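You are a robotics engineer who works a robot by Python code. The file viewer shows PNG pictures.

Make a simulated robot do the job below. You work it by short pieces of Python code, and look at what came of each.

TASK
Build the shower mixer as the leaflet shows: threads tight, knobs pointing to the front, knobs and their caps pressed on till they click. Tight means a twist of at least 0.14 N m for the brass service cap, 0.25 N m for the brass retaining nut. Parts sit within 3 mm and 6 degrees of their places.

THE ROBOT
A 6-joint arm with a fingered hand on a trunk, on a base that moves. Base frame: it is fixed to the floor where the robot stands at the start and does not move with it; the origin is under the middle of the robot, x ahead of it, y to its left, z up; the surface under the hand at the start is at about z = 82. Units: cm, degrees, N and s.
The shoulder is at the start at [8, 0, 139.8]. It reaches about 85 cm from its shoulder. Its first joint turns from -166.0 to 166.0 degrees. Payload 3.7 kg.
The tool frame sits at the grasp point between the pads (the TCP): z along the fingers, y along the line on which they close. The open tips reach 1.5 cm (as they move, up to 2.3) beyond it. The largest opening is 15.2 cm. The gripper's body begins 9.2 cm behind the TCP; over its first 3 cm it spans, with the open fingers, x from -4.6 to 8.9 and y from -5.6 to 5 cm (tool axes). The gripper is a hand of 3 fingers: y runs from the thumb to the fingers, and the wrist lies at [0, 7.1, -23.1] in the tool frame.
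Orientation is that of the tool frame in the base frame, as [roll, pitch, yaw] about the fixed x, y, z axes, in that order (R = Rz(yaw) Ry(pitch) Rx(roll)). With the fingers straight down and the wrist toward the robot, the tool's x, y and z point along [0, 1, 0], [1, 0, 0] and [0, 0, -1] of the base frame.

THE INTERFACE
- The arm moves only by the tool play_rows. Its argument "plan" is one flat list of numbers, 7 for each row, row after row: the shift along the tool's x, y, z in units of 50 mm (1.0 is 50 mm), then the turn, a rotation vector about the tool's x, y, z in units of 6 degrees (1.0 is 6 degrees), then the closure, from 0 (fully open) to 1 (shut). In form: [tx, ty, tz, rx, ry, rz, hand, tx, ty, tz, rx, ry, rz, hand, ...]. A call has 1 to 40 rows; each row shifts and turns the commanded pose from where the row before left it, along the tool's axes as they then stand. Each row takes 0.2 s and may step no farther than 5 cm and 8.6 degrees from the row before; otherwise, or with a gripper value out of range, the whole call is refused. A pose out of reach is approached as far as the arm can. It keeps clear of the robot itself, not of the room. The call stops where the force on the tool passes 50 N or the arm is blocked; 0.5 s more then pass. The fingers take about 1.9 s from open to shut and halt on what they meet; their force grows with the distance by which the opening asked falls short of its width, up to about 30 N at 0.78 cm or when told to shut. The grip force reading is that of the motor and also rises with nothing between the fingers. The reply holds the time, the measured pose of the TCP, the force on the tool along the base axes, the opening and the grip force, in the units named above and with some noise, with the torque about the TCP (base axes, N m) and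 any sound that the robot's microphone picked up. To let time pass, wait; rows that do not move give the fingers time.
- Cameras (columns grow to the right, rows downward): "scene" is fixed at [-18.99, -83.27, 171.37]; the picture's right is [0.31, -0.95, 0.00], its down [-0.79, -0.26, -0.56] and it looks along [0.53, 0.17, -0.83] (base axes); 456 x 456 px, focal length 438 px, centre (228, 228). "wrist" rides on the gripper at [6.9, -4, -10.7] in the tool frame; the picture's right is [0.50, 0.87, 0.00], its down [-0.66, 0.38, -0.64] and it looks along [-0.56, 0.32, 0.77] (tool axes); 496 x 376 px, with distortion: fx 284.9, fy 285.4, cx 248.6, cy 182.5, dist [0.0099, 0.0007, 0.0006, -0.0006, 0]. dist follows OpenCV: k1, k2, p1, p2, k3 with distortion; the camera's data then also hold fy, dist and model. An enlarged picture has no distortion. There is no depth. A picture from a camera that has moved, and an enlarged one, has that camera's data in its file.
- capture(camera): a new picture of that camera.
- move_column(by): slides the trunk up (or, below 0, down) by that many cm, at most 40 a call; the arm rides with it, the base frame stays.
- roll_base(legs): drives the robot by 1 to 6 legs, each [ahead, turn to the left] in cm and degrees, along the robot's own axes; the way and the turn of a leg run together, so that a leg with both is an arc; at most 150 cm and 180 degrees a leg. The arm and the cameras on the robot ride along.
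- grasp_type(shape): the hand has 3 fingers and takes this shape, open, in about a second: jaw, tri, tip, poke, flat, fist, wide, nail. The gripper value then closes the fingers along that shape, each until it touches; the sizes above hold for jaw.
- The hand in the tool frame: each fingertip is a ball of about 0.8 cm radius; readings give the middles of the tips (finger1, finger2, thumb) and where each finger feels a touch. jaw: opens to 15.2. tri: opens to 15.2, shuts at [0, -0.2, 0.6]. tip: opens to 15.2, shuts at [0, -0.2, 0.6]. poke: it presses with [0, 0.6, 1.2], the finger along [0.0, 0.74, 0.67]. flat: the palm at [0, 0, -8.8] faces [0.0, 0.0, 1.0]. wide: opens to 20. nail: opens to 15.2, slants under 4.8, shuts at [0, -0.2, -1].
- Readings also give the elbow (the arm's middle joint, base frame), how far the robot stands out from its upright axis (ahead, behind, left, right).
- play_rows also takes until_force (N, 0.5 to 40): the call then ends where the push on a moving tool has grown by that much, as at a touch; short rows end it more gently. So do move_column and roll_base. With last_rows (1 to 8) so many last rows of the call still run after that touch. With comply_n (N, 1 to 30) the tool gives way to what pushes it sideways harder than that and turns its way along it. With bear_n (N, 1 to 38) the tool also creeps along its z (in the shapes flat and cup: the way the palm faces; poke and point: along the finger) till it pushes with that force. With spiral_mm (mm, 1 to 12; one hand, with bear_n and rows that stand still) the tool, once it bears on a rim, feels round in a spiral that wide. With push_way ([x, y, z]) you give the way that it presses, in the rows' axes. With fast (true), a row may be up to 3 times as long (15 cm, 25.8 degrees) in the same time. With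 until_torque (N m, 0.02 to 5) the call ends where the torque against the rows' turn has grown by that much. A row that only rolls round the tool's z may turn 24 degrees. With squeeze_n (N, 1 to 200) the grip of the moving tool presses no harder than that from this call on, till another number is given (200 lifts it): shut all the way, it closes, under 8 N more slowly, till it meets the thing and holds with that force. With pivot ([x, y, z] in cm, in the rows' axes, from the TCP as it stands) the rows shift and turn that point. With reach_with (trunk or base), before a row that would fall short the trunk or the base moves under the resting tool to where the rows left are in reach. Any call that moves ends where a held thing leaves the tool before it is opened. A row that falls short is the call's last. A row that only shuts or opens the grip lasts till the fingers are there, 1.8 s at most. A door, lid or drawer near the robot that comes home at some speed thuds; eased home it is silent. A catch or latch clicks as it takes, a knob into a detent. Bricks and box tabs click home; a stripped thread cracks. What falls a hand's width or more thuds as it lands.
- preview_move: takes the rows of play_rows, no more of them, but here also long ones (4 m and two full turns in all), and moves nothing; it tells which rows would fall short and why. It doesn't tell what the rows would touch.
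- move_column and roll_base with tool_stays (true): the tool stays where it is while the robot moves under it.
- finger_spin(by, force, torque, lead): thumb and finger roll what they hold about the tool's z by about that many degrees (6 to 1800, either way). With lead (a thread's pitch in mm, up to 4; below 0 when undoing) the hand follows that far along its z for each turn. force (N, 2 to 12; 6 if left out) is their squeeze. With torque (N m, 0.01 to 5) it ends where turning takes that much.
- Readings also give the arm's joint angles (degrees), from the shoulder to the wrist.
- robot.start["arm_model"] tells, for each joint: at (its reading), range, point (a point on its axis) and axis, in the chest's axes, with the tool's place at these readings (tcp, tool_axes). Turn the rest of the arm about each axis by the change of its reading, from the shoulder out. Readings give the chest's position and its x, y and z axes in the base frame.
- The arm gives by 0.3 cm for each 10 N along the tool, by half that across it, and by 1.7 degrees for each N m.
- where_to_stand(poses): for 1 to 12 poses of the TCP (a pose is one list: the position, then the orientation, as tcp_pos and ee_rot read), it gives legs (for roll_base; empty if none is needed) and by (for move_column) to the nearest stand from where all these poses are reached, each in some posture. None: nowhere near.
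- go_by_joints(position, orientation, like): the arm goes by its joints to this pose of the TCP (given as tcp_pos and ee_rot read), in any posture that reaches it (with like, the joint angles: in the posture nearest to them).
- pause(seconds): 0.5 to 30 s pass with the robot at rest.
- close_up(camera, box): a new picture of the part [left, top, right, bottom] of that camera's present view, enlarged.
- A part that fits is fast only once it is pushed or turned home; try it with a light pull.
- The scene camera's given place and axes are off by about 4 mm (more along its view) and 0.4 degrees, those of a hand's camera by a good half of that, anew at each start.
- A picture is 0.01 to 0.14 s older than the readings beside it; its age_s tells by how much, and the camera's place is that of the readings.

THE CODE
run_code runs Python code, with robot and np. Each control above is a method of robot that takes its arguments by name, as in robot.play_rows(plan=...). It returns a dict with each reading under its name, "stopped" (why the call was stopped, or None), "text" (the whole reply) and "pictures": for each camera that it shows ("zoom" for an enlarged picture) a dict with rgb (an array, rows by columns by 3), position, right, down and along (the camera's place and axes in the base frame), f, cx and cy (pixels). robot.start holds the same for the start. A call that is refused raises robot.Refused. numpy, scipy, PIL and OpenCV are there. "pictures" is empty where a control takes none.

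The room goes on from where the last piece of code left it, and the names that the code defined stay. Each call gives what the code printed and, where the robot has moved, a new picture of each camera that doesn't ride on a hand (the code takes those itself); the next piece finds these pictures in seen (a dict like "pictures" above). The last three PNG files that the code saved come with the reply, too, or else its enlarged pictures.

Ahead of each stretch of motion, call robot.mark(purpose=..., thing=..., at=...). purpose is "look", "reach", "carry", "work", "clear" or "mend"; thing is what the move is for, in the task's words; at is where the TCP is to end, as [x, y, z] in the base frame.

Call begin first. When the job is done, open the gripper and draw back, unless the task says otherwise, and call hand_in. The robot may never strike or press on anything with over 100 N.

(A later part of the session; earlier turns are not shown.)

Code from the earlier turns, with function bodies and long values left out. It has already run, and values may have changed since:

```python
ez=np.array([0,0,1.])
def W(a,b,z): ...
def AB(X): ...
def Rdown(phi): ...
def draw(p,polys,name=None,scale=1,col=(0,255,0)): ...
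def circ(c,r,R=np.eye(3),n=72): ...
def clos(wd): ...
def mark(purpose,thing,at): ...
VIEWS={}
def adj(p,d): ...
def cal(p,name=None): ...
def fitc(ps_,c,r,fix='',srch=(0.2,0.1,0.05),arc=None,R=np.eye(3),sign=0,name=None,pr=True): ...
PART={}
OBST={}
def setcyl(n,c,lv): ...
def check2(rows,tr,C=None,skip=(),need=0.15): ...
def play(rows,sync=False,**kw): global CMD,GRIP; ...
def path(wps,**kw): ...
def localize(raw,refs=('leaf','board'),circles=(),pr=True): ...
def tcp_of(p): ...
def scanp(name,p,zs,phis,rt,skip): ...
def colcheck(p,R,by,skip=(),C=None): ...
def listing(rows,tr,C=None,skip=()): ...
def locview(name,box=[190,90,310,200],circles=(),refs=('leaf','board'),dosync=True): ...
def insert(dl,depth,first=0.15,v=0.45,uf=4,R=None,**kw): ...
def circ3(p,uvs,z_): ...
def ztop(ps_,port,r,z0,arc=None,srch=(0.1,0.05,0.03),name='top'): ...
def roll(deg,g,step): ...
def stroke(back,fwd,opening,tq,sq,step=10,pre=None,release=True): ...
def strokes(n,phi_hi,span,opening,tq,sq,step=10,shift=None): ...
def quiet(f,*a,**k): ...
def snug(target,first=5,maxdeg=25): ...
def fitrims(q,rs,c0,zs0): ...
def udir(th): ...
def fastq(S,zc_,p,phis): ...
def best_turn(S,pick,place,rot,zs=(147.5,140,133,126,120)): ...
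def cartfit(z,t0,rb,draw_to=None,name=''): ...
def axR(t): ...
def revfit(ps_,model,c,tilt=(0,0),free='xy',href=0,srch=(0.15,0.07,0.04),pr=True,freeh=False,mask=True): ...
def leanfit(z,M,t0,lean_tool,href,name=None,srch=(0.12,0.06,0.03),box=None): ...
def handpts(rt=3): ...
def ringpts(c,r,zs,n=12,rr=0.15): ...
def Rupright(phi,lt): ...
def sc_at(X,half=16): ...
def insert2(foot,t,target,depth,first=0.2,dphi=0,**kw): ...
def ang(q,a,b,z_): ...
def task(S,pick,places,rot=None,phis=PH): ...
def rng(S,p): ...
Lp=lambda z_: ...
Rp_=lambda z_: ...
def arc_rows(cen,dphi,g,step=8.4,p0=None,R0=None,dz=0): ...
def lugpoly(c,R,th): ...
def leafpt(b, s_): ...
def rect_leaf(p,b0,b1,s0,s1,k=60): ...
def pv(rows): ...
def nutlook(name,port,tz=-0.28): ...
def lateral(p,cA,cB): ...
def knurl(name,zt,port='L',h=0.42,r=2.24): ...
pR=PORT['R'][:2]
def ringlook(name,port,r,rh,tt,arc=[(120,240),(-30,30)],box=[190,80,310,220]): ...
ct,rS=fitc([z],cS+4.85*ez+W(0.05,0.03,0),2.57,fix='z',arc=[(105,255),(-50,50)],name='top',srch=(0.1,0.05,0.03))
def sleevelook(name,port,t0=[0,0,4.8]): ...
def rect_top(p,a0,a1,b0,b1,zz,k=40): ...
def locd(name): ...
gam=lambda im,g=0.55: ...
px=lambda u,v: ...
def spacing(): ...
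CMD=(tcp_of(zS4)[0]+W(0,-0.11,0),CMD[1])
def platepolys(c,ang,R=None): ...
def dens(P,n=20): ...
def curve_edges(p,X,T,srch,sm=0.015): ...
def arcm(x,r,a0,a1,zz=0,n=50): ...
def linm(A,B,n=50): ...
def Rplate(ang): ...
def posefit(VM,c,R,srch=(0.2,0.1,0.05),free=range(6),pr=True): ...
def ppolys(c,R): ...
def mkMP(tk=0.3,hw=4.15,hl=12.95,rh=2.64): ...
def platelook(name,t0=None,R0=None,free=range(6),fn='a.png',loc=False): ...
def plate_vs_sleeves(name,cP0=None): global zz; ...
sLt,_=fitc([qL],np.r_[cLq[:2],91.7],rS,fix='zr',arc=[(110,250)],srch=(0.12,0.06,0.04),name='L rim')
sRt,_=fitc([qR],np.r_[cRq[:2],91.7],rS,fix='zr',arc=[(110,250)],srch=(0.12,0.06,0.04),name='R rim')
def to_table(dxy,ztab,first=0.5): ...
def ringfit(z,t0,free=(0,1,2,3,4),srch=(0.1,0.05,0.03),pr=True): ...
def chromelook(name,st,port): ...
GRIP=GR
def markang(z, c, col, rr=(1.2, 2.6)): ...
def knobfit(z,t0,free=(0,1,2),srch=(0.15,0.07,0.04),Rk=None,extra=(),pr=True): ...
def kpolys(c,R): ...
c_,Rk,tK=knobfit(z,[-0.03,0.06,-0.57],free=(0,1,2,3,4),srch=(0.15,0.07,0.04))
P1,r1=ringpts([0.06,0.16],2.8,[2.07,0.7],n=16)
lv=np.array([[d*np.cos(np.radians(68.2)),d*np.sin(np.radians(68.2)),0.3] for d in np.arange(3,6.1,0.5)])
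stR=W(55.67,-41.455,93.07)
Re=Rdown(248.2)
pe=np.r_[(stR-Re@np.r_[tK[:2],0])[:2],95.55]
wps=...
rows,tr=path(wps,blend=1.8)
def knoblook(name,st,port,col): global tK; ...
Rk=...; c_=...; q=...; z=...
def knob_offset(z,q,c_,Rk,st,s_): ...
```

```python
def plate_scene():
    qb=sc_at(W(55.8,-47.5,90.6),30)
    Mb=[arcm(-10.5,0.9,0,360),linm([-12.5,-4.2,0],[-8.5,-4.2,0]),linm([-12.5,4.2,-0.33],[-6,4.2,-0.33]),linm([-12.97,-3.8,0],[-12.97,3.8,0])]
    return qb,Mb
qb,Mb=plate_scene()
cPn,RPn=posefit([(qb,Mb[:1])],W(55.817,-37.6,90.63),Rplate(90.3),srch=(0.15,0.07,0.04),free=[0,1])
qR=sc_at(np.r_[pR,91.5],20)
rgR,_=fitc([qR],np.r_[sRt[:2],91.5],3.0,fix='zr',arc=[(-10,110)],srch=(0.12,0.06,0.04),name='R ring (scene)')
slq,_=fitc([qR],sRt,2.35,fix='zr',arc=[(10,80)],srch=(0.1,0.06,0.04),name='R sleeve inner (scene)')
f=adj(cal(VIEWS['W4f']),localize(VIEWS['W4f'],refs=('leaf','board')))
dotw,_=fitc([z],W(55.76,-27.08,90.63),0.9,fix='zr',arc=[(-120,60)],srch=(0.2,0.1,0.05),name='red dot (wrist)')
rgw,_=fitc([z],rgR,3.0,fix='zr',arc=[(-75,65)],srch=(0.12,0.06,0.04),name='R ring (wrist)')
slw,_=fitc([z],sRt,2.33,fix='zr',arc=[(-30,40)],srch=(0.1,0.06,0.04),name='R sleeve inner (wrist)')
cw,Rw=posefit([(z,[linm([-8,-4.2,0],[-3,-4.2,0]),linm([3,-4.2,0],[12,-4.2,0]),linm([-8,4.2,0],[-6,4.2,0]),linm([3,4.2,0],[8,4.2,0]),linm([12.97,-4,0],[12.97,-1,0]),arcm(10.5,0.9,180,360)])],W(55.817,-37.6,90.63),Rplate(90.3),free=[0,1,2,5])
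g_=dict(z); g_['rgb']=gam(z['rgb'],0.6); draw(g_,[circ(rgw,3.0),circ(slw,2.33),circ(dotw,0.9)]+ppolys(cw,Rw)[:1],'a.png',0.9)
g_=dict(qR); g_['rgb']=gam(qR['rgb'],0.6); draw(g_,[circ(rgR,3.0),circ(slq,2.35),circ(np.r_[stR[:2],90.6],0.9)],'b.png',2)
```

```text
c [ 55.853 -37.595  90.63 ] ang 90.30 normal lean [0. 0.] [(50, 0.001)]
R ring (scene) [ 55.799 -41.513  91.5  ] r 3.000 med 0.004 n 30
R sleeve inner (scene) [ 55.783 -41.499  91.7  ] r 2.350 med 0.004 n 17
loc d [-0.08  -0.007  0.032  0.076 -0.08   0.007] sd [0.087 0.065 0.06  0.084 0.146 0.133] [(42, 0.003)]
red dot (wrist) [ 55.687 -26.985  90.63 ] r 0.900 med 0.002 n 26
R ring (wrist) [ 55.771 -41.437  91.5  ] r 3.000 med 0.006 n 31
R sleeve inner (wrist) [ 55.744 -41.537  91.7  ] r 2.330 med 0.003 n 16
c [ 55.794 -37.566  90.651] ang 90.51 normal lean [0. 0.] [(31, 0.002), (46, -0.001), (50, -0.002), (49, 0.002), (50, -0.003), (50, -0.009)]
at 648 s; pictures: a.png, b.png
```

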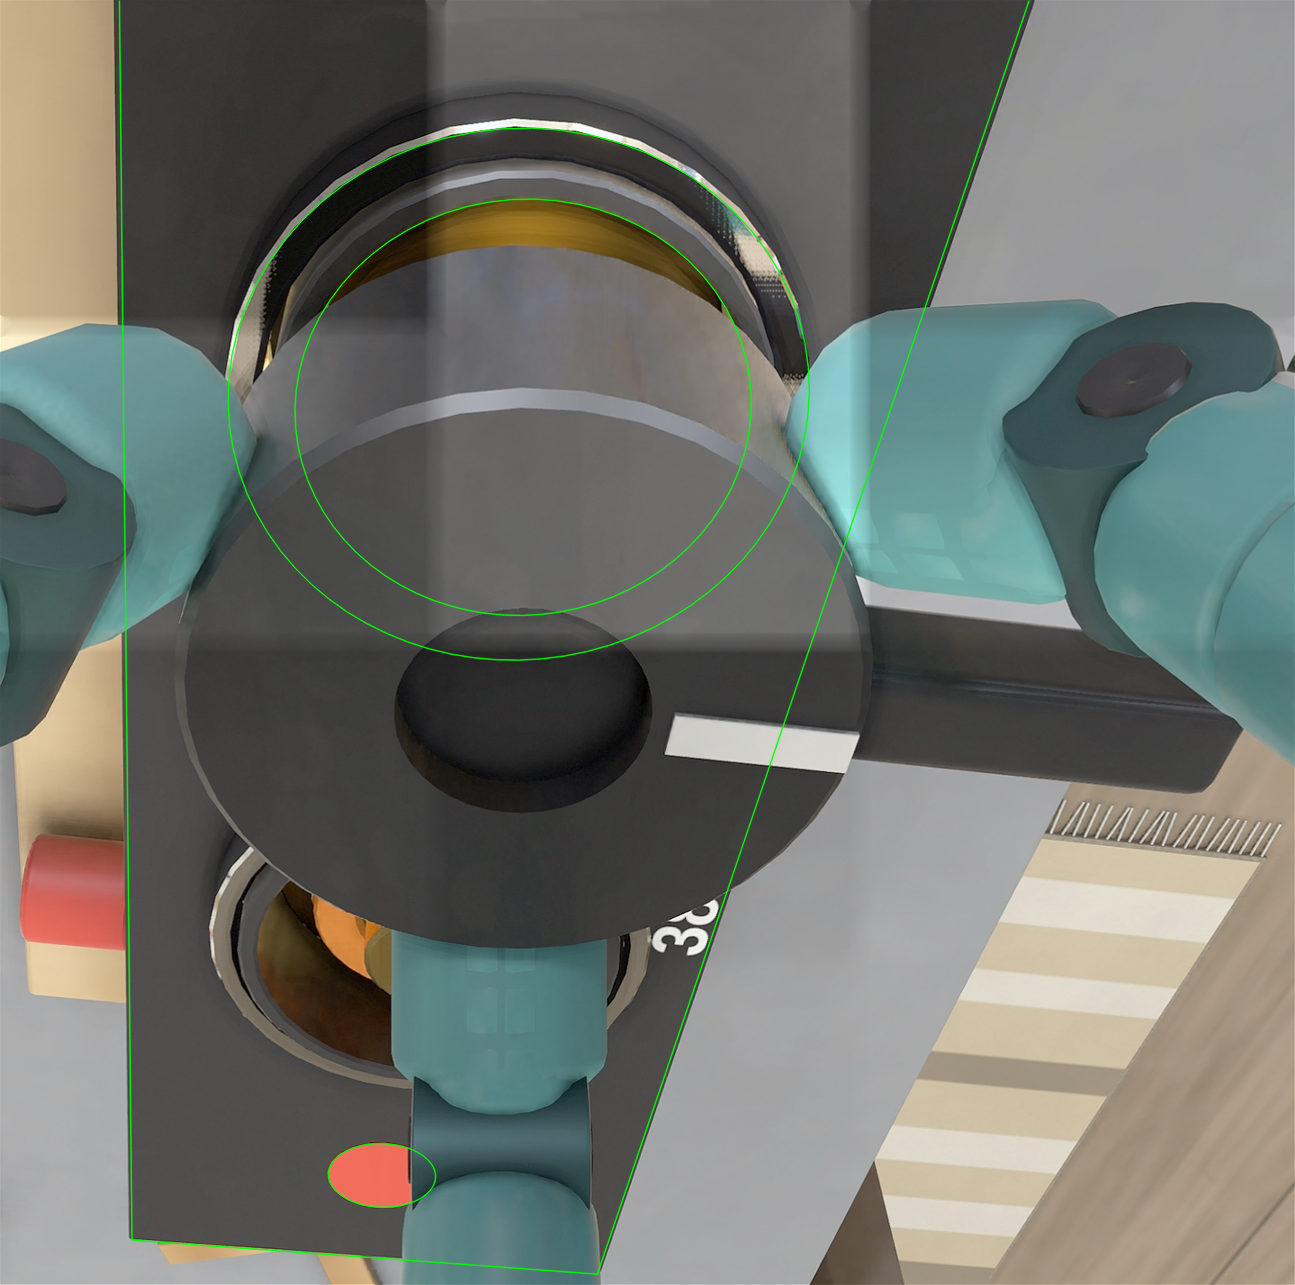

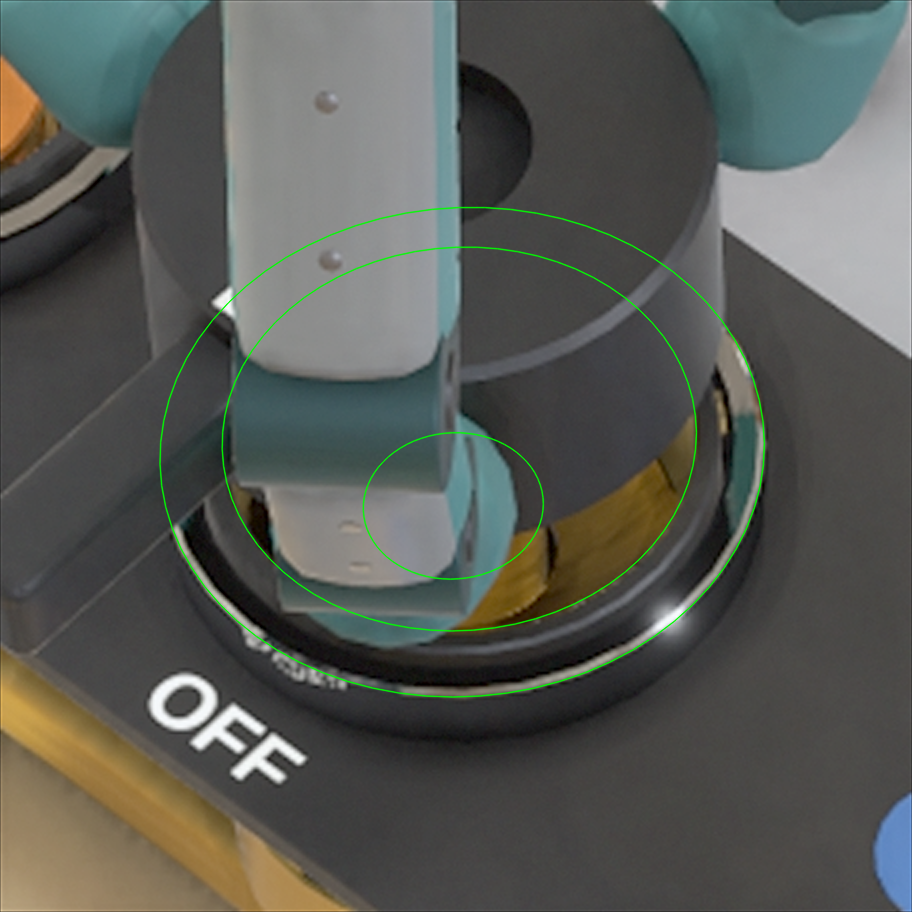

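```python
rows,tr=path([(CMD[0]+W(-0.16,-0.13,-0.25),None,None)],v=0.25,ease=False)
r=play(rows,until_force=3)
z,q,c_,Rk,foot,aK=knoblook('W5',stR,'R','w')
def knob_offset(z,q,c_,Rk,st,s_):
    slw,_=fitc([z],s_,2.33,fix='zr',arc=[(-30,40)],srch=(0.1,0.06,0.04),name='sleeve inner (wrist)')
    cw,Rw=posefit([(z,[linm([-8,-4.2,0],[-3,-4.2,0]),linm([3,-4.2,0],[12,-4.2,0]),linm([-8,4.2,0],[-6,4.2,0]),linm([3,4.2,0],[8,4.2,0]),linm([12.97,-4,0],[12.97,-1,0]),arcm(10.5,0.9,180,360)])],W(55.817,-37.6,90.63),Rplate(90.3),free=[0,1,2,5])
    foot=c_-Rk[:,2]*2.7
    cam=Rk.T@(q['position']-c_); a0=np.degrees(np.arctan2(cam[1],cam[0]))
    Mq_=[arcm(0,2.8,a0+90,a0+175,-0.12,50),arcm(0,2.8,a0+235,a0+275,-0.12,25),arcm(0,1.04,a0+60,a0+170,0,30)]
    cq,_=posefit([(q,Mq_)],c_,Rk,srch=(0.18,0.08,0.04),free=[0,1]); fq=cq-Rk[:,2]*2.7
    print(' wrist',AB(foot-st)[:2],'frame shift',AB(W(55.83,-37.6,90.63)-cw),'scene',AB(fq-st)[:2])
    g_=dict(q); g_['rgb']=gam(q['rgb'],0.6); draw(g_,kpolys(cq,Rk),'b.png',1.5)
knob_offset(z,q,c_,Rk,stR,sRt)
```

```text
t 648.6 tcp(ab) [ 55.93 -41.43  95.41] phi 248.2 tilt [-0.07 -0.19] F(ab) [-0.1  -1.02 -0.4 ] Tq [-0.02, 0.0, -0.03] w 5.08 gf 17.9 stop: None
    fingertips: [[2.94, 1.69, 0.53], [-2.77, 1.66, 0.47], [-0.01, -3.24, 0.6]] | touch: [[2.51, 1.35, 0.66], [-2.38, 1.39, 0.52], [0.08, -2.77, 0.71]] | joint angles: [-61.8, -14.2, 0.0, 122.5, -28.3, -79.8, -136.0] | joints allow a turn about the tool's z of: [50.0, -30.0]
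    meas-cmd [0.25 0.16 0.11] [-0.14  0.14  0.  ]
loc d [-0.03   0.049  0.071 -0.025  0.018 -0.028] sd [0.089 0.07  0.064 0.088 0.148 0.139] [(38, 0.007)]
c [ 55.657 -41.537  96.055] ang 248.23 normal lean [0.14  0.275] [(70, -0.004), (33, 0.001), (28, 0.001), (40, 0.002)]
 in tool [ 0.06  0.15 -0.66]
  mark: polar 179.5, line 179.9
 foot - stem top [-0.02 -0.09  0.28] top z 96.05
sleeve inner (wrist) [ 55.738 -41.54   91.7  ] r 2.330 med 0.003 n 16
c [ 55.79  -37.56   90.645] ang 90.50 normal lean [0. 0.] [(30, 0.002), (48, -0.0), (50, -0.0), (50, 0.001), (50, -0.002), (50, -0.01)]
c [ 55.582 -41.527  96.055] ang 248.23 normal lean [0.14  0.275] [(41, 0.0), (25, -0.0), (25, -0.001)]
 wrist [-0.02 -0.09] frame shift [ 0.04 -0.04 -0.02] scene [-0.09 -0.08]
at 649 s; pictures: scene, a.png, b.png
```

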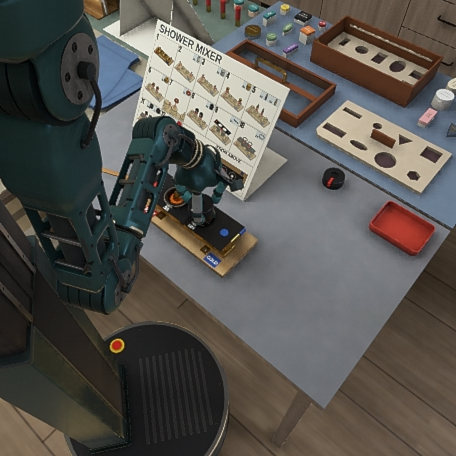

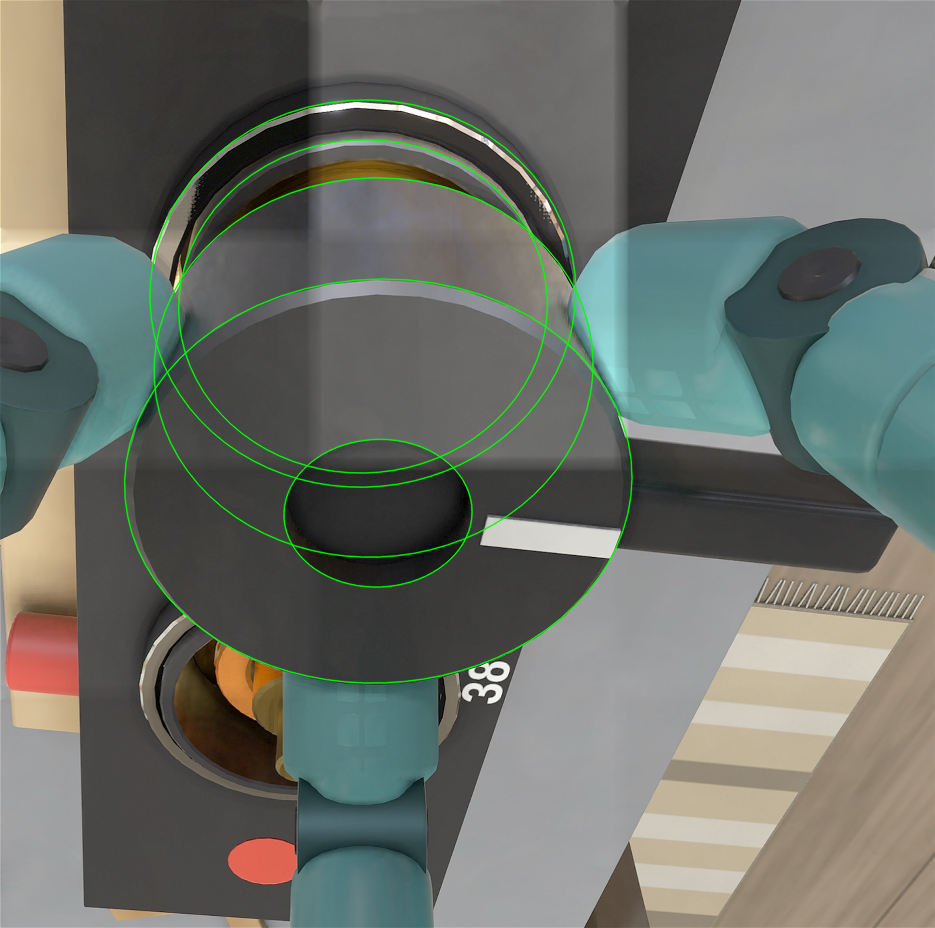

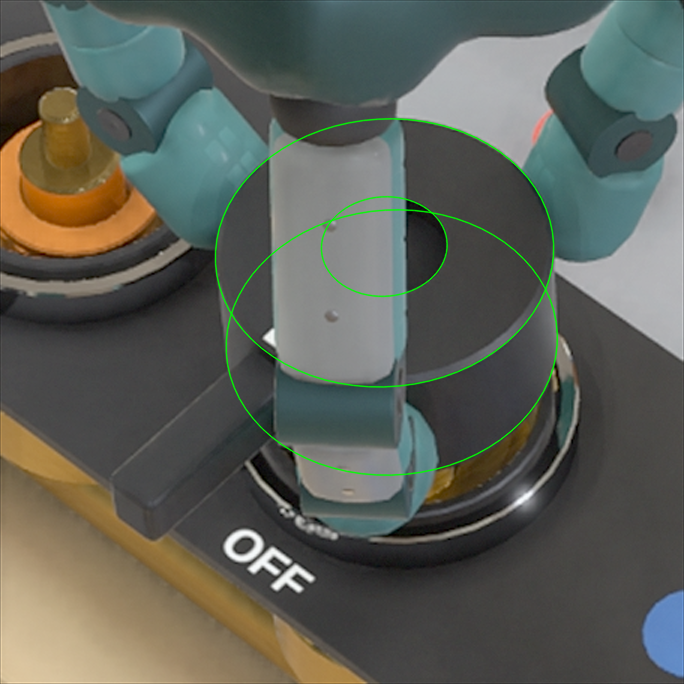

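```python
z,q,c_,Rk,foot,a_=knoblook('kR9',stR,'R','w')
knob_offset(z,q,c_,Rk,stR,sRt)
print(AB(CMD[0]), a_)
print(list(VIEWS.keys()))
```

```text
loc d [-0.037  0.04   0.076 -0.037  0.024 -0.032] sd [0.089 0.07  0.064 0.088 0.148 0.139] [(40, 0.009)]
c [ 55.663 -41.537  96.047] ang 248.24 normal lean [0.149 0.262] [(70, -0.004), (33, 0.001), (28, 0.001), (40, 0.002)]
 in tool [ 0.06  0.15 -0.66]
  mark: polar 179.5, line 179.9
 foot - stem top [-0.01 -0.09  0.28] top z 96.05
sleeve inner (wrist) [ 55.745 -41.543  91.7  ] r 2.330 med 0.003 n 16
c [ 55.795 -37.556  90.638] ang 90.51 normal lean [0. 0.] [(30, 0.001), (48, -0.0), (50, -0.0), (50, 0.001), (50, -0.002), (50, -0.01)]
c [ 55.587 -41.522  96.047] ang 248.24 normal lean [0.149 0.262] [(41, 0.0), (25, -0.0), (25, -0.001)]
 wrist [-0.01 -0.09] frame shift [ 0.04 -0.04 -0.01] scene [-0.09 -0.08]
[ 55.69 -41.59  95.3 ] 179.5463768115942
['v0', 'v1', 'v2', 'v3', 's0', 'h1', 'h1f', 'h2', 'h2f', 'l1', 'l2', 'c1f', 'c1', 'c2f', 'c2', 'f2', 'f2g', 'c3f', 'c3', 'c4f', 'c4', 'c5f', 'c5', 'f1', 'f1g', 'f1g2', 'h3f', 'h3', 'h4f', 'h4', 'k2', 'k2g', 'k2g2', 'h5f', 'h5', 'h6f', 'h6', 'h7f', 'h7', 'h8f', 'h8', 'k1f', 'k1', 'k1g', 'c6f', 'c6', 'c7f', 'c7', 'b1f', 'b1', 'b2', 'b3', 'b4', 'b5f', 'b5', 'b6f', 'b6', 'b7f', 'b7', 'b8f', 'b8', 'm1', 'cr1', 'cr1f', 'cr2', 'cr3', 'L1f', 'L1', 'L2f', 'L2', 'L3f', 'L3', 'L4f', 'L4', 'n1', 'n1f', 'n1g', 'N2f', 'N2', 'N3f', 'N3', 'N4f', 'N4', 'N5f', 'N5', 'N6f', 'N6', 'N7f', 'N7', 'N8f', 'N8', 'n2', 'n2g', 'M1f', 'M1', 'M2f', 'M2', 'M3f', 'M3', 'M4f', 'M4', 'M5f', 'M5', 'o1', 'o2', 'O1f', 'O1', 'O2f', 'O2', 'O3f', 'O3', 'O4f', 'O4', 's2', 's2g', 'S1f', 'S1', 'S2f', 'S2', 's1', 's1f', 's1g', 'S3f', 'S3', 'S4f', 'S4', 'p1', 'p2', 'p3', 'p4', 'p5', 'p6', 'p7', 'p8', 'g1', 'g1z', 'g2', 'g3', 'g4',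 'G5f', 'G5', 'G6f', 'G6', 'G7f', 'G7', 'g8', 'g9', 'g10', 'g11', 'G12f', 'G12', 'G13f', 'G13', 'w1', 'w2', 'w3', 'W4f', 'W4', 'W5f', 'W5', 'kR9f', 'kR9']
at 649 s; pictures: a.png, b.png
```

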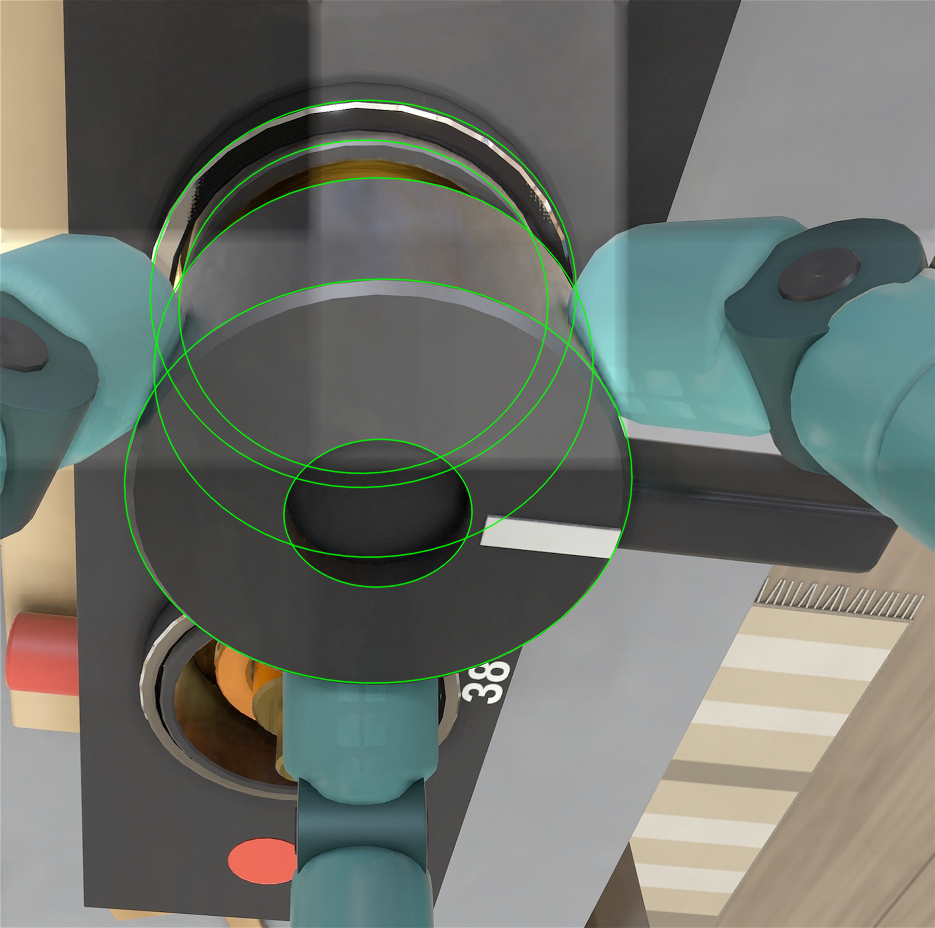

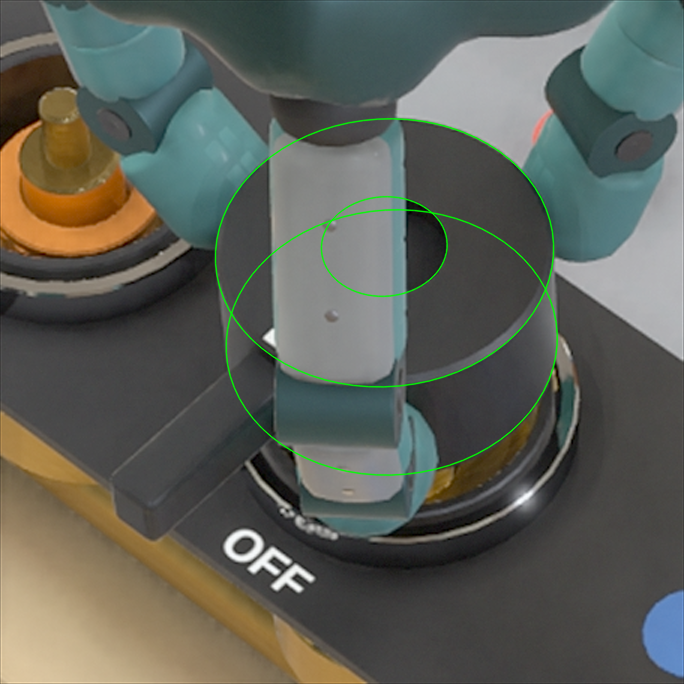

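```python
mark('carry','lever knob',W(55.7,-41.5,93.7))
r=insert(W(0.03,0.05,0),1.9,first=0.12,v=0.3,uf=4)
print(r['text'])
```

```text
shift [0.03 0.05 0.  ] rows 1 6
t 650.5 tcp(ab) [ 55.82 -41.4   94.08] phi 248.2 tilt [-0.07 -0.19] F(ab) [-0.48 -0.65 -1.2 ] Tq [-0.01, 0.0, 0.0] w 5.09 gf 18.2 stop: stopped in row 7: the force on the tool changed by as much as was asked; the commanded pose now lies on the row's line, as far along as the tool got
    fingertips: [[2.94, 1.69, 0.53], [-2.77, 1.66, 0.47], [-0.01, -3.24, 0.6]] | touch: [[2.51, 1.4, 0.65], [-2.34, 1.3, 0.54], [0.07, -2.66, 0.57]] | joint angles: [-61.8, -14.5, 0.0, 119.7, -28.6, -77.1, -134.5] | joints allow a turn about the tool's z of: [60.0, -30.0] | heard: snap | stopped in row 7: the force on the tool changed by as much as was asked; the commanded pose now lies on the row's line, as far along as the tool got
    meas-cmd [0.1  0.14 0.68] [-0.14  0.14  0.  ]
time: 650.5
tcp_pos: [34.68, -60.22, 94.08]
ee_rot: [180.0, -0.2, -135.3]
force: [-0.7, -0.4, -1.2]
torque: [-0.01, 0.0, 0.0]
grip_width: 5.09
grasp_force: 18.2
shape: tip
fingertips: [[2.94, 1.69, 0.53], [-2.77, 1.66, 0.47], [-0.01, -3.24, 0.6]]
touch: [[2.51, 1.4, 0.65], [-2.34, 1.3, 0.54], [0.07, -2.66, 0.57]]
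joint angles: [-61.8, -14.5, 0.0, 119.7, -28.6, -77.1, -134.5]
elbow: [3.54, -55.6, 113.54]
joints allow a turn about the tool's z of: [60.0, -30.0]
trunk travel left (down, up): [-83.5, 0.5]
robot x, y, heading: [4.94, -48.35, -60.6]
stands out: [32.9, 26.8, 30.4, 30.4]
chest position: [4.83, -48.54, 147.55]
chest axes: [[0.4871, -0.8733, 0.0001], [0.8733, 0.4871, 0.0001], [-0.0002, 0.0001, 1.0]]
heard: snap
stopped in row 7: the force on the tool changed by as much as was asked; the commanded pose now lies on the row's line, as far along as the tool got
at 650 s; pictures: scene
```

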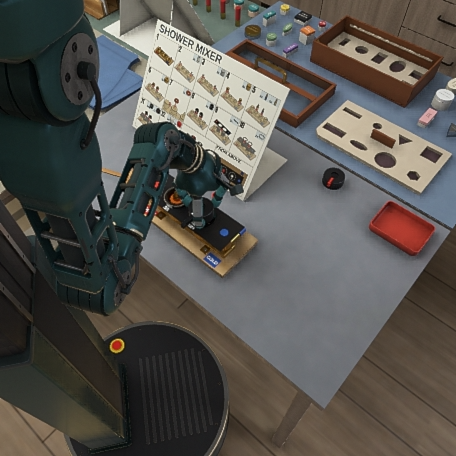

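```python
z,q,c_,Rk,foot,a_=knoblook('kR10',stR,'R','w')
print(AB(CMD[0]), a_, AB(tcp_of(z)[0]))
```

```text
loc d [-0.033  0.062 -0.014 -0.083 -0.036 -0.04 ] sd [0.089 0.07  0.067 0.087 0.151 0.148] [(24, 0.007)]
c [ 55.664 -41.52   94.643] ang 248.29 normal lean [-0.436  0.635] [(70, -0.003), (39, -0.0), (19, 0.002), (40, 0.002)]
 in tool [ 0.06  0.17 -0.66]
  mark: polar 179.9, line 180.2
 foot - stem top [ 0.01 -0.1  -1.13] top z 94.64
[ 55.82 -41.4   94.08] 179.85777777777778 [ 55.85 -41.53  93.98]
at 650 s; pictures: a.png, b.png
```

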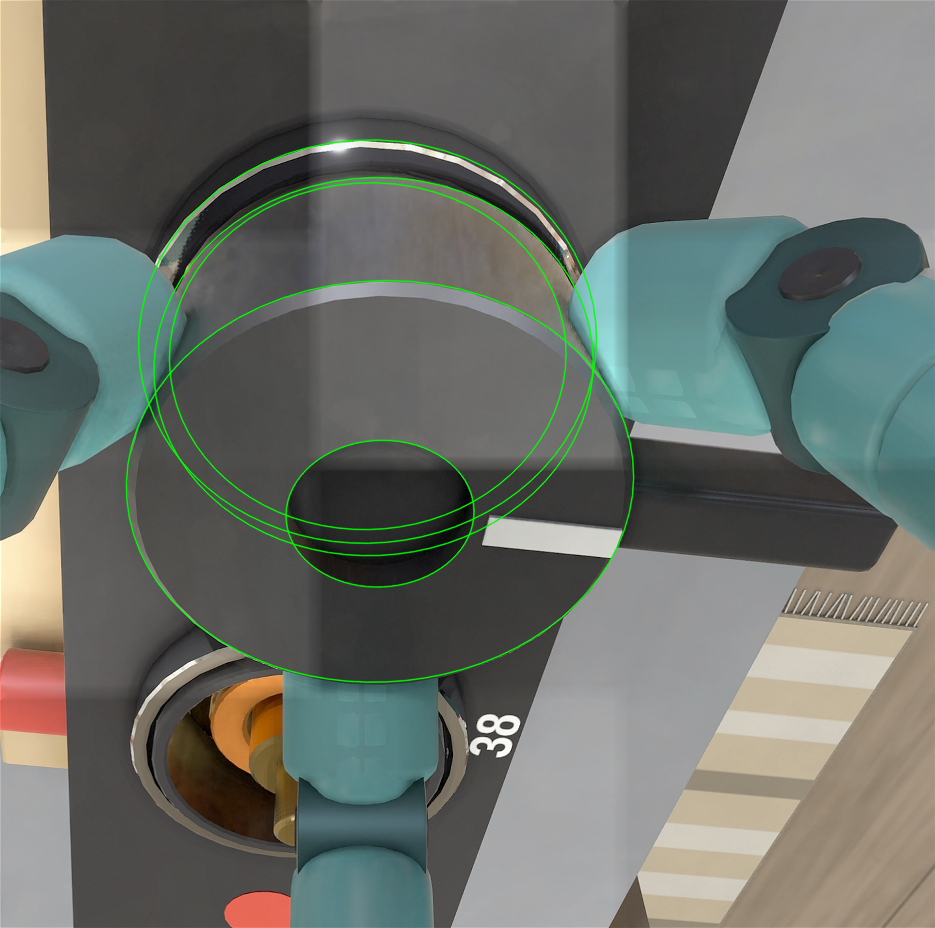

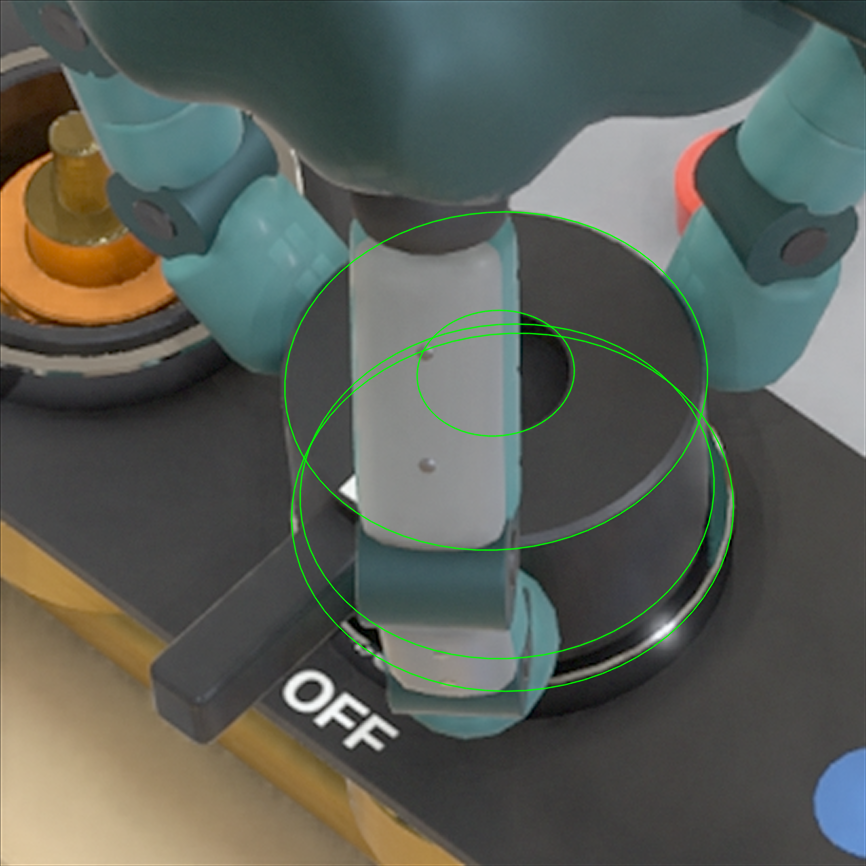

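```python
mark('work','lever knob',W(55.8,-41.5,93.9))
rows=np.array([[0,0,0.1/5,0,0,0,1.0]]*6)
r=play(rows,until_force=9)
print([l for l in r['text'].split('\n') if 'heard' in l])
rows=np.array([[0,0,-0.08/5,0,0,0,1.0]]*4)
```

```text
t 652.3 tcp(ab) [ 55.82 -41.41  94.06] phi 248.2 tilt [-0.07 -0.19] F(ab) [-0.74  1.2   2.1 ] Tq [0.0, -0.01, 0.01] w 5.1 gf 18.0 stop: stopped in row 6: the force on the tool changed by as much as was asked; the commanded pose now lies on the row's line, as far along as the tool got
    fingertips: [[2.94, 1.69, 0.53], [-2.77, 1.66, 0.47], [-0.01, -3.24, 0.6]] | touch: [[2.51, 1.43, 0.54], [-2.41, 1.29, 0.51], [0.1, -2.74, 0.58]] | joint angles: [-61.6, -14.5, 0.0, 119.6, -28.5, -76.9, -134.6] | joints allow a turn about the tool's z of: [60.0, -30.0] | stopped in row 6: the force on the tool changed by as much as was asked; the commanded pose now lies on the row's line, as far along as the tool got
    meas-cmd [ 0.   -0.01  0.58] [0. 0. 0.]
[]
at 652 s; pictures: scene
```

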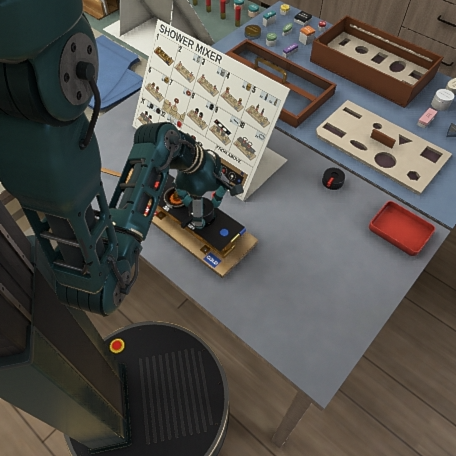

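```python
rows=np.array([[0,0,-0.07/5,0,0,0,1.0]]*4)
r=play(rows,until_force=4)
print([l for l in r['text'].split('\n') if 'heard' in l or 'force' in l])
z,q,c_,Rk,foot,a_=knoblook('kR11',stR,'R','w')
```

```text
t 653.8 tcp(ab) [ 55.81 -41.41  94.07] phi 248.2 tilt [-0.07 -0.19] F(ab) [ 0.97  0.53 -0.6 ] Tq [-0.06, -0.02, 0.02] w 5.1 gf 17.9 stop: stopped in row 4: the force on the tool changed by as much as was asked; the commanded pose now lies on the row's line, as far along as the tool got
    fingertips: [[2.94, 1.69, 0.53], [-2.77, 1.66, 0.47], [-0.01, -3.24, 0.6]] | touch: [[2.48, 1.36, 0.63], [-2.44, 1.29, 0.53], [0.12, -2.78, 0.58]] | joint angles: [-61.8, -14.5, 0.0, 119.7, -28.6, -77.1, -134.5] | joints allow a turn about the tool's z of: [60.0, -30.0] | stopped in row 4: the force on the tool changed by as much as was asked; the commanded pose now lies on the row's line, as far along as the tool got
    meas-cmd [-0.01 -0.   -0.27] [0. 0. 0.]
['force: [1.1, 0.1, -0.6]', 'grasp_force: 17.9', "stopped in row 4: the force on the tool changed by as much as was asked; the commanded pose now lies on the row's line, as far along as the tool got"]
loc d [-0.035  0.064 -0.017 -0.09  -0.037 -0.054] sd [0.089 0.069 0.067 0.087 0.151 0.148] [(24, 0.007)]
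c [ 55.673 -41.521  94.645] ang 248.28 normal lean [-0.45   0.585] [(70, -0.003), (39, 0.001), (19, 0.002), (40, 0.002)]
 in tool [ 0.06  0.17 -0.67]
  mark: polar 179.8, line 180.4
 foot - stem top [ 0.02 -0.09 -1.12] top z 94.65
at 654 s; pictures: scene, a.png, b.png
```

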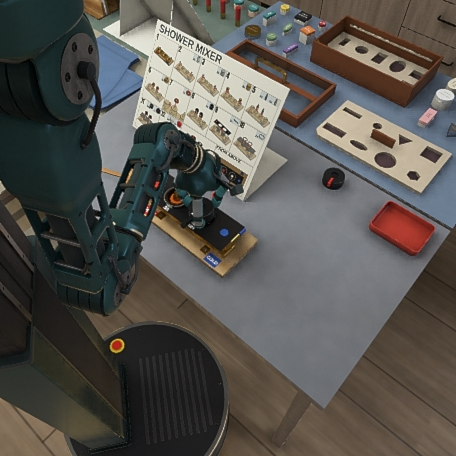

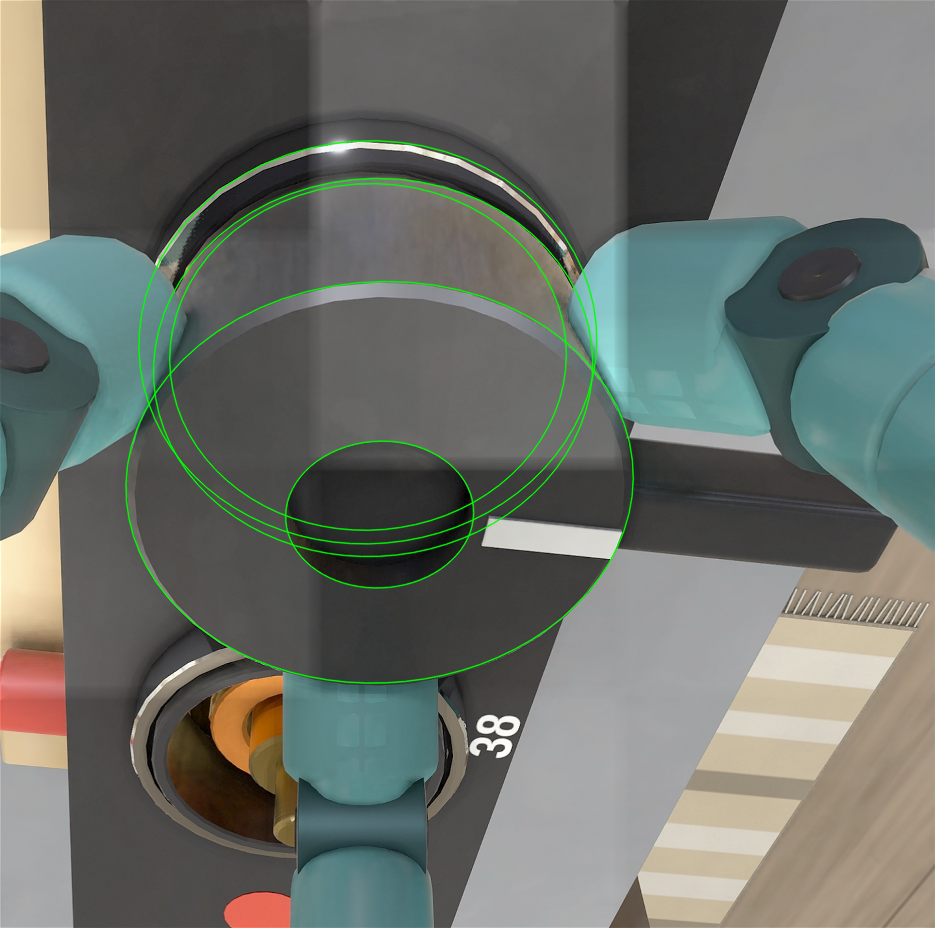

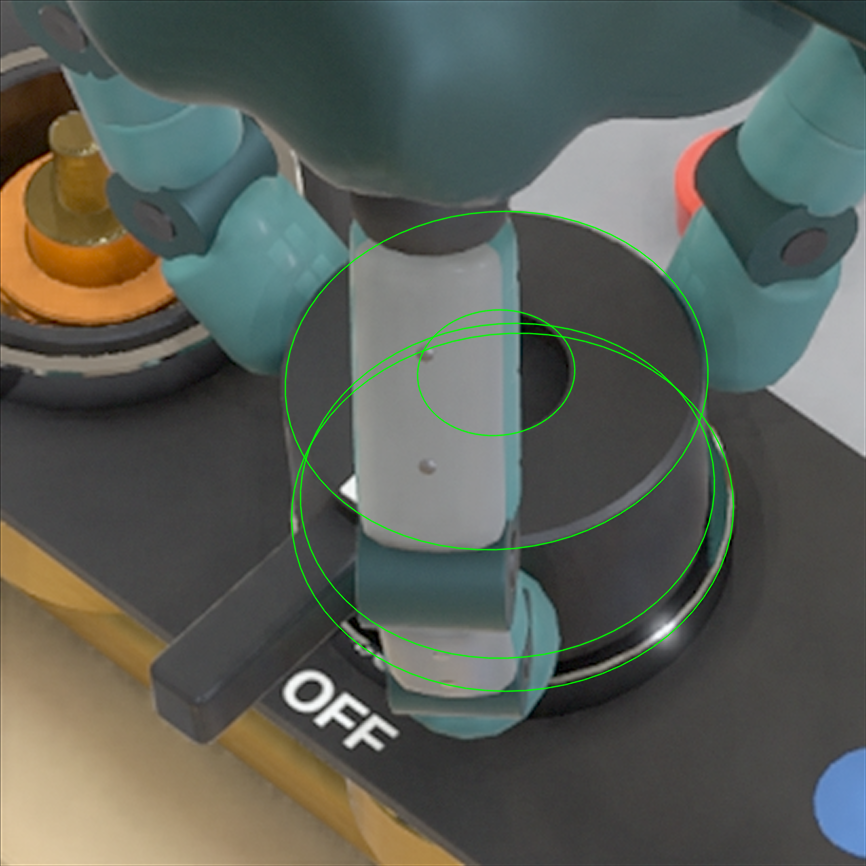

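```python
print({k:(type(v),np.shape(v) if isinstance(v,np.ndarray) else '') for k,v in OBST.items()})
print(PART.keys()); print(PART['knobR'],PART['red'],PART['white'])
```

```text
{'white': (<class 'list'>, ''), 'red': (<class 'list'>, ''), 'knobR': (<class 'list'>, ''), 'board': (<class 'list'>, ''), 'bar': (<class 'list'>, ''), 'hot': (<class 'list'>, ''), 'hotpipe': (<class 'list'>, ''), 'cold': (<class 'list'>, ''), 'coldpipe': (<class 'list'>, ''), 'L': (<class 'list'>, ''), 'R': (<class 'list'>, ''), 'tray': (<class 'list'>, ''), 'table': (<class 'list'>, ''), 'hotvalve': (<class 'list'>, ''), 'foot': (<class 'list'>, ''), 'coldvalve': (<class 'list'>, ''), 'blue': (<class 'list'>, ''), 'cream': (<class 'list'>, ''), 'nutL': (<class 'list'>, ''), 'nutR': (<class 'list'>, ''), 'orange': (<class 'list'>, ''), 'slR': (<class 'list'>, ''), 'slL': (<class 'list'>, ''), 'plateOn': (<class 'list'>, ''), 'chL': (<class 'list'>, ''), 'chR': (<class 'list'>, '')}
dict_keys(['white', 'red', 'filt1', 'filt2', 'cap1', 'nut1', 'nut2', 'orange', 'sl1', 'sl2', 'ring1', 'ring2', 'knobR', 'knobW', 'blue', 'cream', 'valve1', 'cap2'])
{'c': array([ 61.64, -87.22,  82.33]), 'r': np.float64(2.863660136701698), 'lv': [(np.float64(2.4904240681617438), np.float64(2.791440552277982))], 'q': {'position': array([-19.17, -83.19, 171.96]), 'right': array([ 0.3 , -0.95,  0.  ]), 'down': array([-0.79, -0.25, -0.56]), 'along': array([ 0.54,  0.17, -0.83]), 'f': 6242.5, 'cx': -1281.6, 'cy': 938.6, 'age_s': 0.035, 'rgb': array([[[ 97,  98, 103],
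        [ 96,  99, 102],
        [ 97, 100, 103],
        ...,
        [ 98, 114, 133],
        [ 98, 115, 133],
        [ 97, 115, 131]],

       [[ 97,  99, 103],
        [ 97, 100, 103],
        [ 96,  99, 102],
        ...,
        [ 98, 114, 132],
        [ 98, 115, 133],
        [ 98, 115, 132]],

       [[ 95,  98, 101],
        [ 95,  98, 101],
        [ 97, 100, 102],
        ...,
        [ 98, 113, 131],
        [ 99, 115, 133],
        [ 98, 114, 132]],

       ...,

       [[ 98,  99, 103],
        [ 98, 100, 104],
        [ 97,  99, 102],
        ...,
        [100, 102, 106],
        [ 99, 101, 105],
        [ 99, 101, 105]],

       [[ 97,  99, 102],
        [ 98, 100, 104],
        [ 98, 100, 103],
        ...,
        [ 98, 101, 104],
        [ 99, 102, 105],
        [ 99, 101, 105]],

       [[ 97, 100, 104],
        [ 98, 100, 105],
        [ 98,  99, 104],
        ...,
        [100, 104, 106],
        [ 99, 102, 105],
        [ 99, 101, 105]]], shape=(456, 456, 3), dtype=uint8)}} {'c': array([ 47.08, -59.22,  82.33]), 'r': np.float64(0.9760792978150216), 'lv': [(0.93, 1.0)]} {'c': array([ 55.83, -37.41,  82.33]), 'r': np.float64(1.0193019575605613), 'lv': [(np.float64(0.927840228738475), np.float64(0.9968216946642107))]}
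at 654 s; pictures: none, as the robot has not moved
```

```python
print(OBST['bar'],OBST['plateOn'],OBST['tray'],OBST['foot'])
KRtop=W(55.67,-41.5,94.65)
setcyl('knobOnR',np.r_[KRtop[:2],92],[(2.65,2.8)])
OBST['leverR']=[('cyl',np.array([55.67-d,-41.5]),0.7,94.5) for d in (3.2,4,4.8,5.6,6.2)]
ck=np.r_[PART['knobR']['c'][:2],85.0]
q=sc_at(ck-1.3*ez,20); g_=dict(q); g_['rgb']=gam(q['rgb'],0.6)
draw(g_,kpolys(ck,np.eye(3)),'a.png',1.8); markang(q,ck,'r')
print(AB(ck))
```

```text
[('box', (53.7, 57.7), (-50, -25), 85.3)] [('box', (51.5, 59.95), (-50.6, -24.6), 90.65)] [('box', (82, 95), (-85, -69), 85)] [('box', (70, 89.3), (-42, 0.35), 82.6)]
  mark: polar 186.5, line 186.8
[ 91.3  -55.41  85.  ]
at 654 s; pictures: a.png
```

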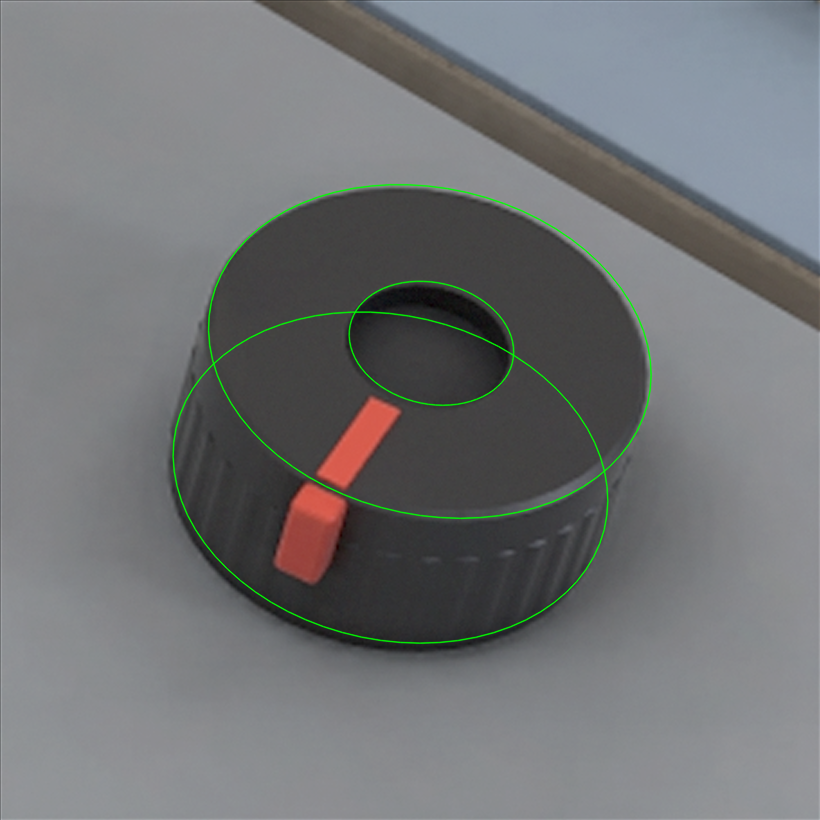

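```python
HELD=None; HP=None
scanp('grasp',np.r_[ck[:2],84.4],[124,126,128,130,132],[246,249],4.3,('knobR','table'))
g=clos(6.8)
p0=CMD[0]
for dZ in (19,20,21):
    tgt=np.r_[ck[:2],87.3+dZ]
    rows,tr=path([(p0+3.0*ez,None,g),(W(62,-52,101),None,g),(W(76,-56,105.5+dZ-19),Rdown(248),g),(tgt,Rdown(248),g)],g0=g,v=4.0,blend=4)
    G0=GRIP; GRIP=g; print(dZ,check2(rows,tr,skip=('knobOnR',))); colcheck(tgt,Rdown(248),-dZ); GRIP=G0
listing(rows,tr)
```

```text
grasp 124  | 246: m12 q4=52 ez105 6.5 fore-leaflet | 249: m8 q4=53 ez105 6.5 fore-knobOnR
grasp 126  | 246: m13 q4=49 ez107 6.5 fore-leaflet | 249: m9 q4=49 ez107 6.8 fore-leaflet
grasp 128  | 246: m14 q4=44 ez109 6.5 fore-leaflet | 249: m10 q4=45 ez109 6.8 fore-leaflet
grasp 130  | 246: m16 q4=38 ez111 6.5 fore-leaflet | 249: m12 q4=39 ez111 6.8 fore-leaflet
grasp 132  | 246: m18 q4=30 ez114 6.5 fore-leaflet | 249: m14 q4=31 ez114 6.8 fore-leaflet
  rows 14 joint margin (3.5, array([ -29.,   21.,    0.,  102.,   -9.,  -84., -168.])) clear (1.07, 'f1tip-leverR') elbow z 113 | every row is in reach
19 True
  column (1.6, 'f1tip-knobR')
  rows 14 joint margin (3.2, array([ -29.,   22.,    0.,  103.,   -9.,  -86., -169.])) clear (1.07, 'f1tip-leverR') elbow z 113 | every row is in reach
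20 True
  column (1.6, 'f1tip-knobR')
  rows 14 joint margin (3.0, array([ -29.,   22.,    0.,  105.,   -9.,  -88., -169.])) clear (1.07, 'f1tip-leverR') elbow z 113 | every row is in reach
21 True
  column (1.6, 'f1tip-knobR')
[ 55.81 -41.41  95.26] 248 m 25 [ 122.  -80. -136.] (0.53, 'f1tip-knobOnR')
[ 56.56 -42.7   97.55] 248 m 20 [ 127.  -83. -142.] (1.5, 'f2tip-knobOnR')
[ 58.39 -45.82  98.71] 248 m 20 [ 127.  -82. -151.] (2.64, 'f2tip-knobOnR')
[ 60.22 -48.95  99.87] 248 m 13 [ 127.  -82. -159.] (4.34, 'f2tip-knobOnR')
[ 62.46 -51.48 101.14] 248 m 8 [ 125.  -84. -164.] (7.33, 'f2tip-knobOnR')
[ 65.42 -52.98 102.59] 248 m 5 [ 122.  -86. -167.] (10.66, 'f2tip-knobOnR')
[ 68.76 -53.93 104.14] 248 m 4 [ 117.  -88. -168.] (13.48, 'f2tip-leaflet')
[ 72.1  -54.89 105.69] 248 m 3 [ 112.  -88. -169.] (12.27, 'f2tip-leaflet')
[ 75.53 -55.64 106.99] 248 m 3 [ 105.  -88. -169.] (11.06, 'f2tip-leaflet')
[ 79.16 -55.87 107.65] 248 m 4 [  96.  -85. -168.] (9.44, 'f2tip-leaflet')
[ 82.95 -55.73 107.86] 248 m 5 [  85.  -81. -167.] (7.92, 'f2tip-leaflet')
[ 86.75 -55.59 108.06] 248 m 7 [  73.  -75. -165.] (7.4, 'f2-leaflet')
[ 90.12 -55.46 108.24] 248 m 9 [  59.  -68. -163.] (8.26, 'f2-leaflet')
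[ 91.3  -55.41 108.3 ] 248 m 9 [  54.  -66. -163.] (8.82, 'f2tip-leaflet')
at 654 s; pictures: scene
```

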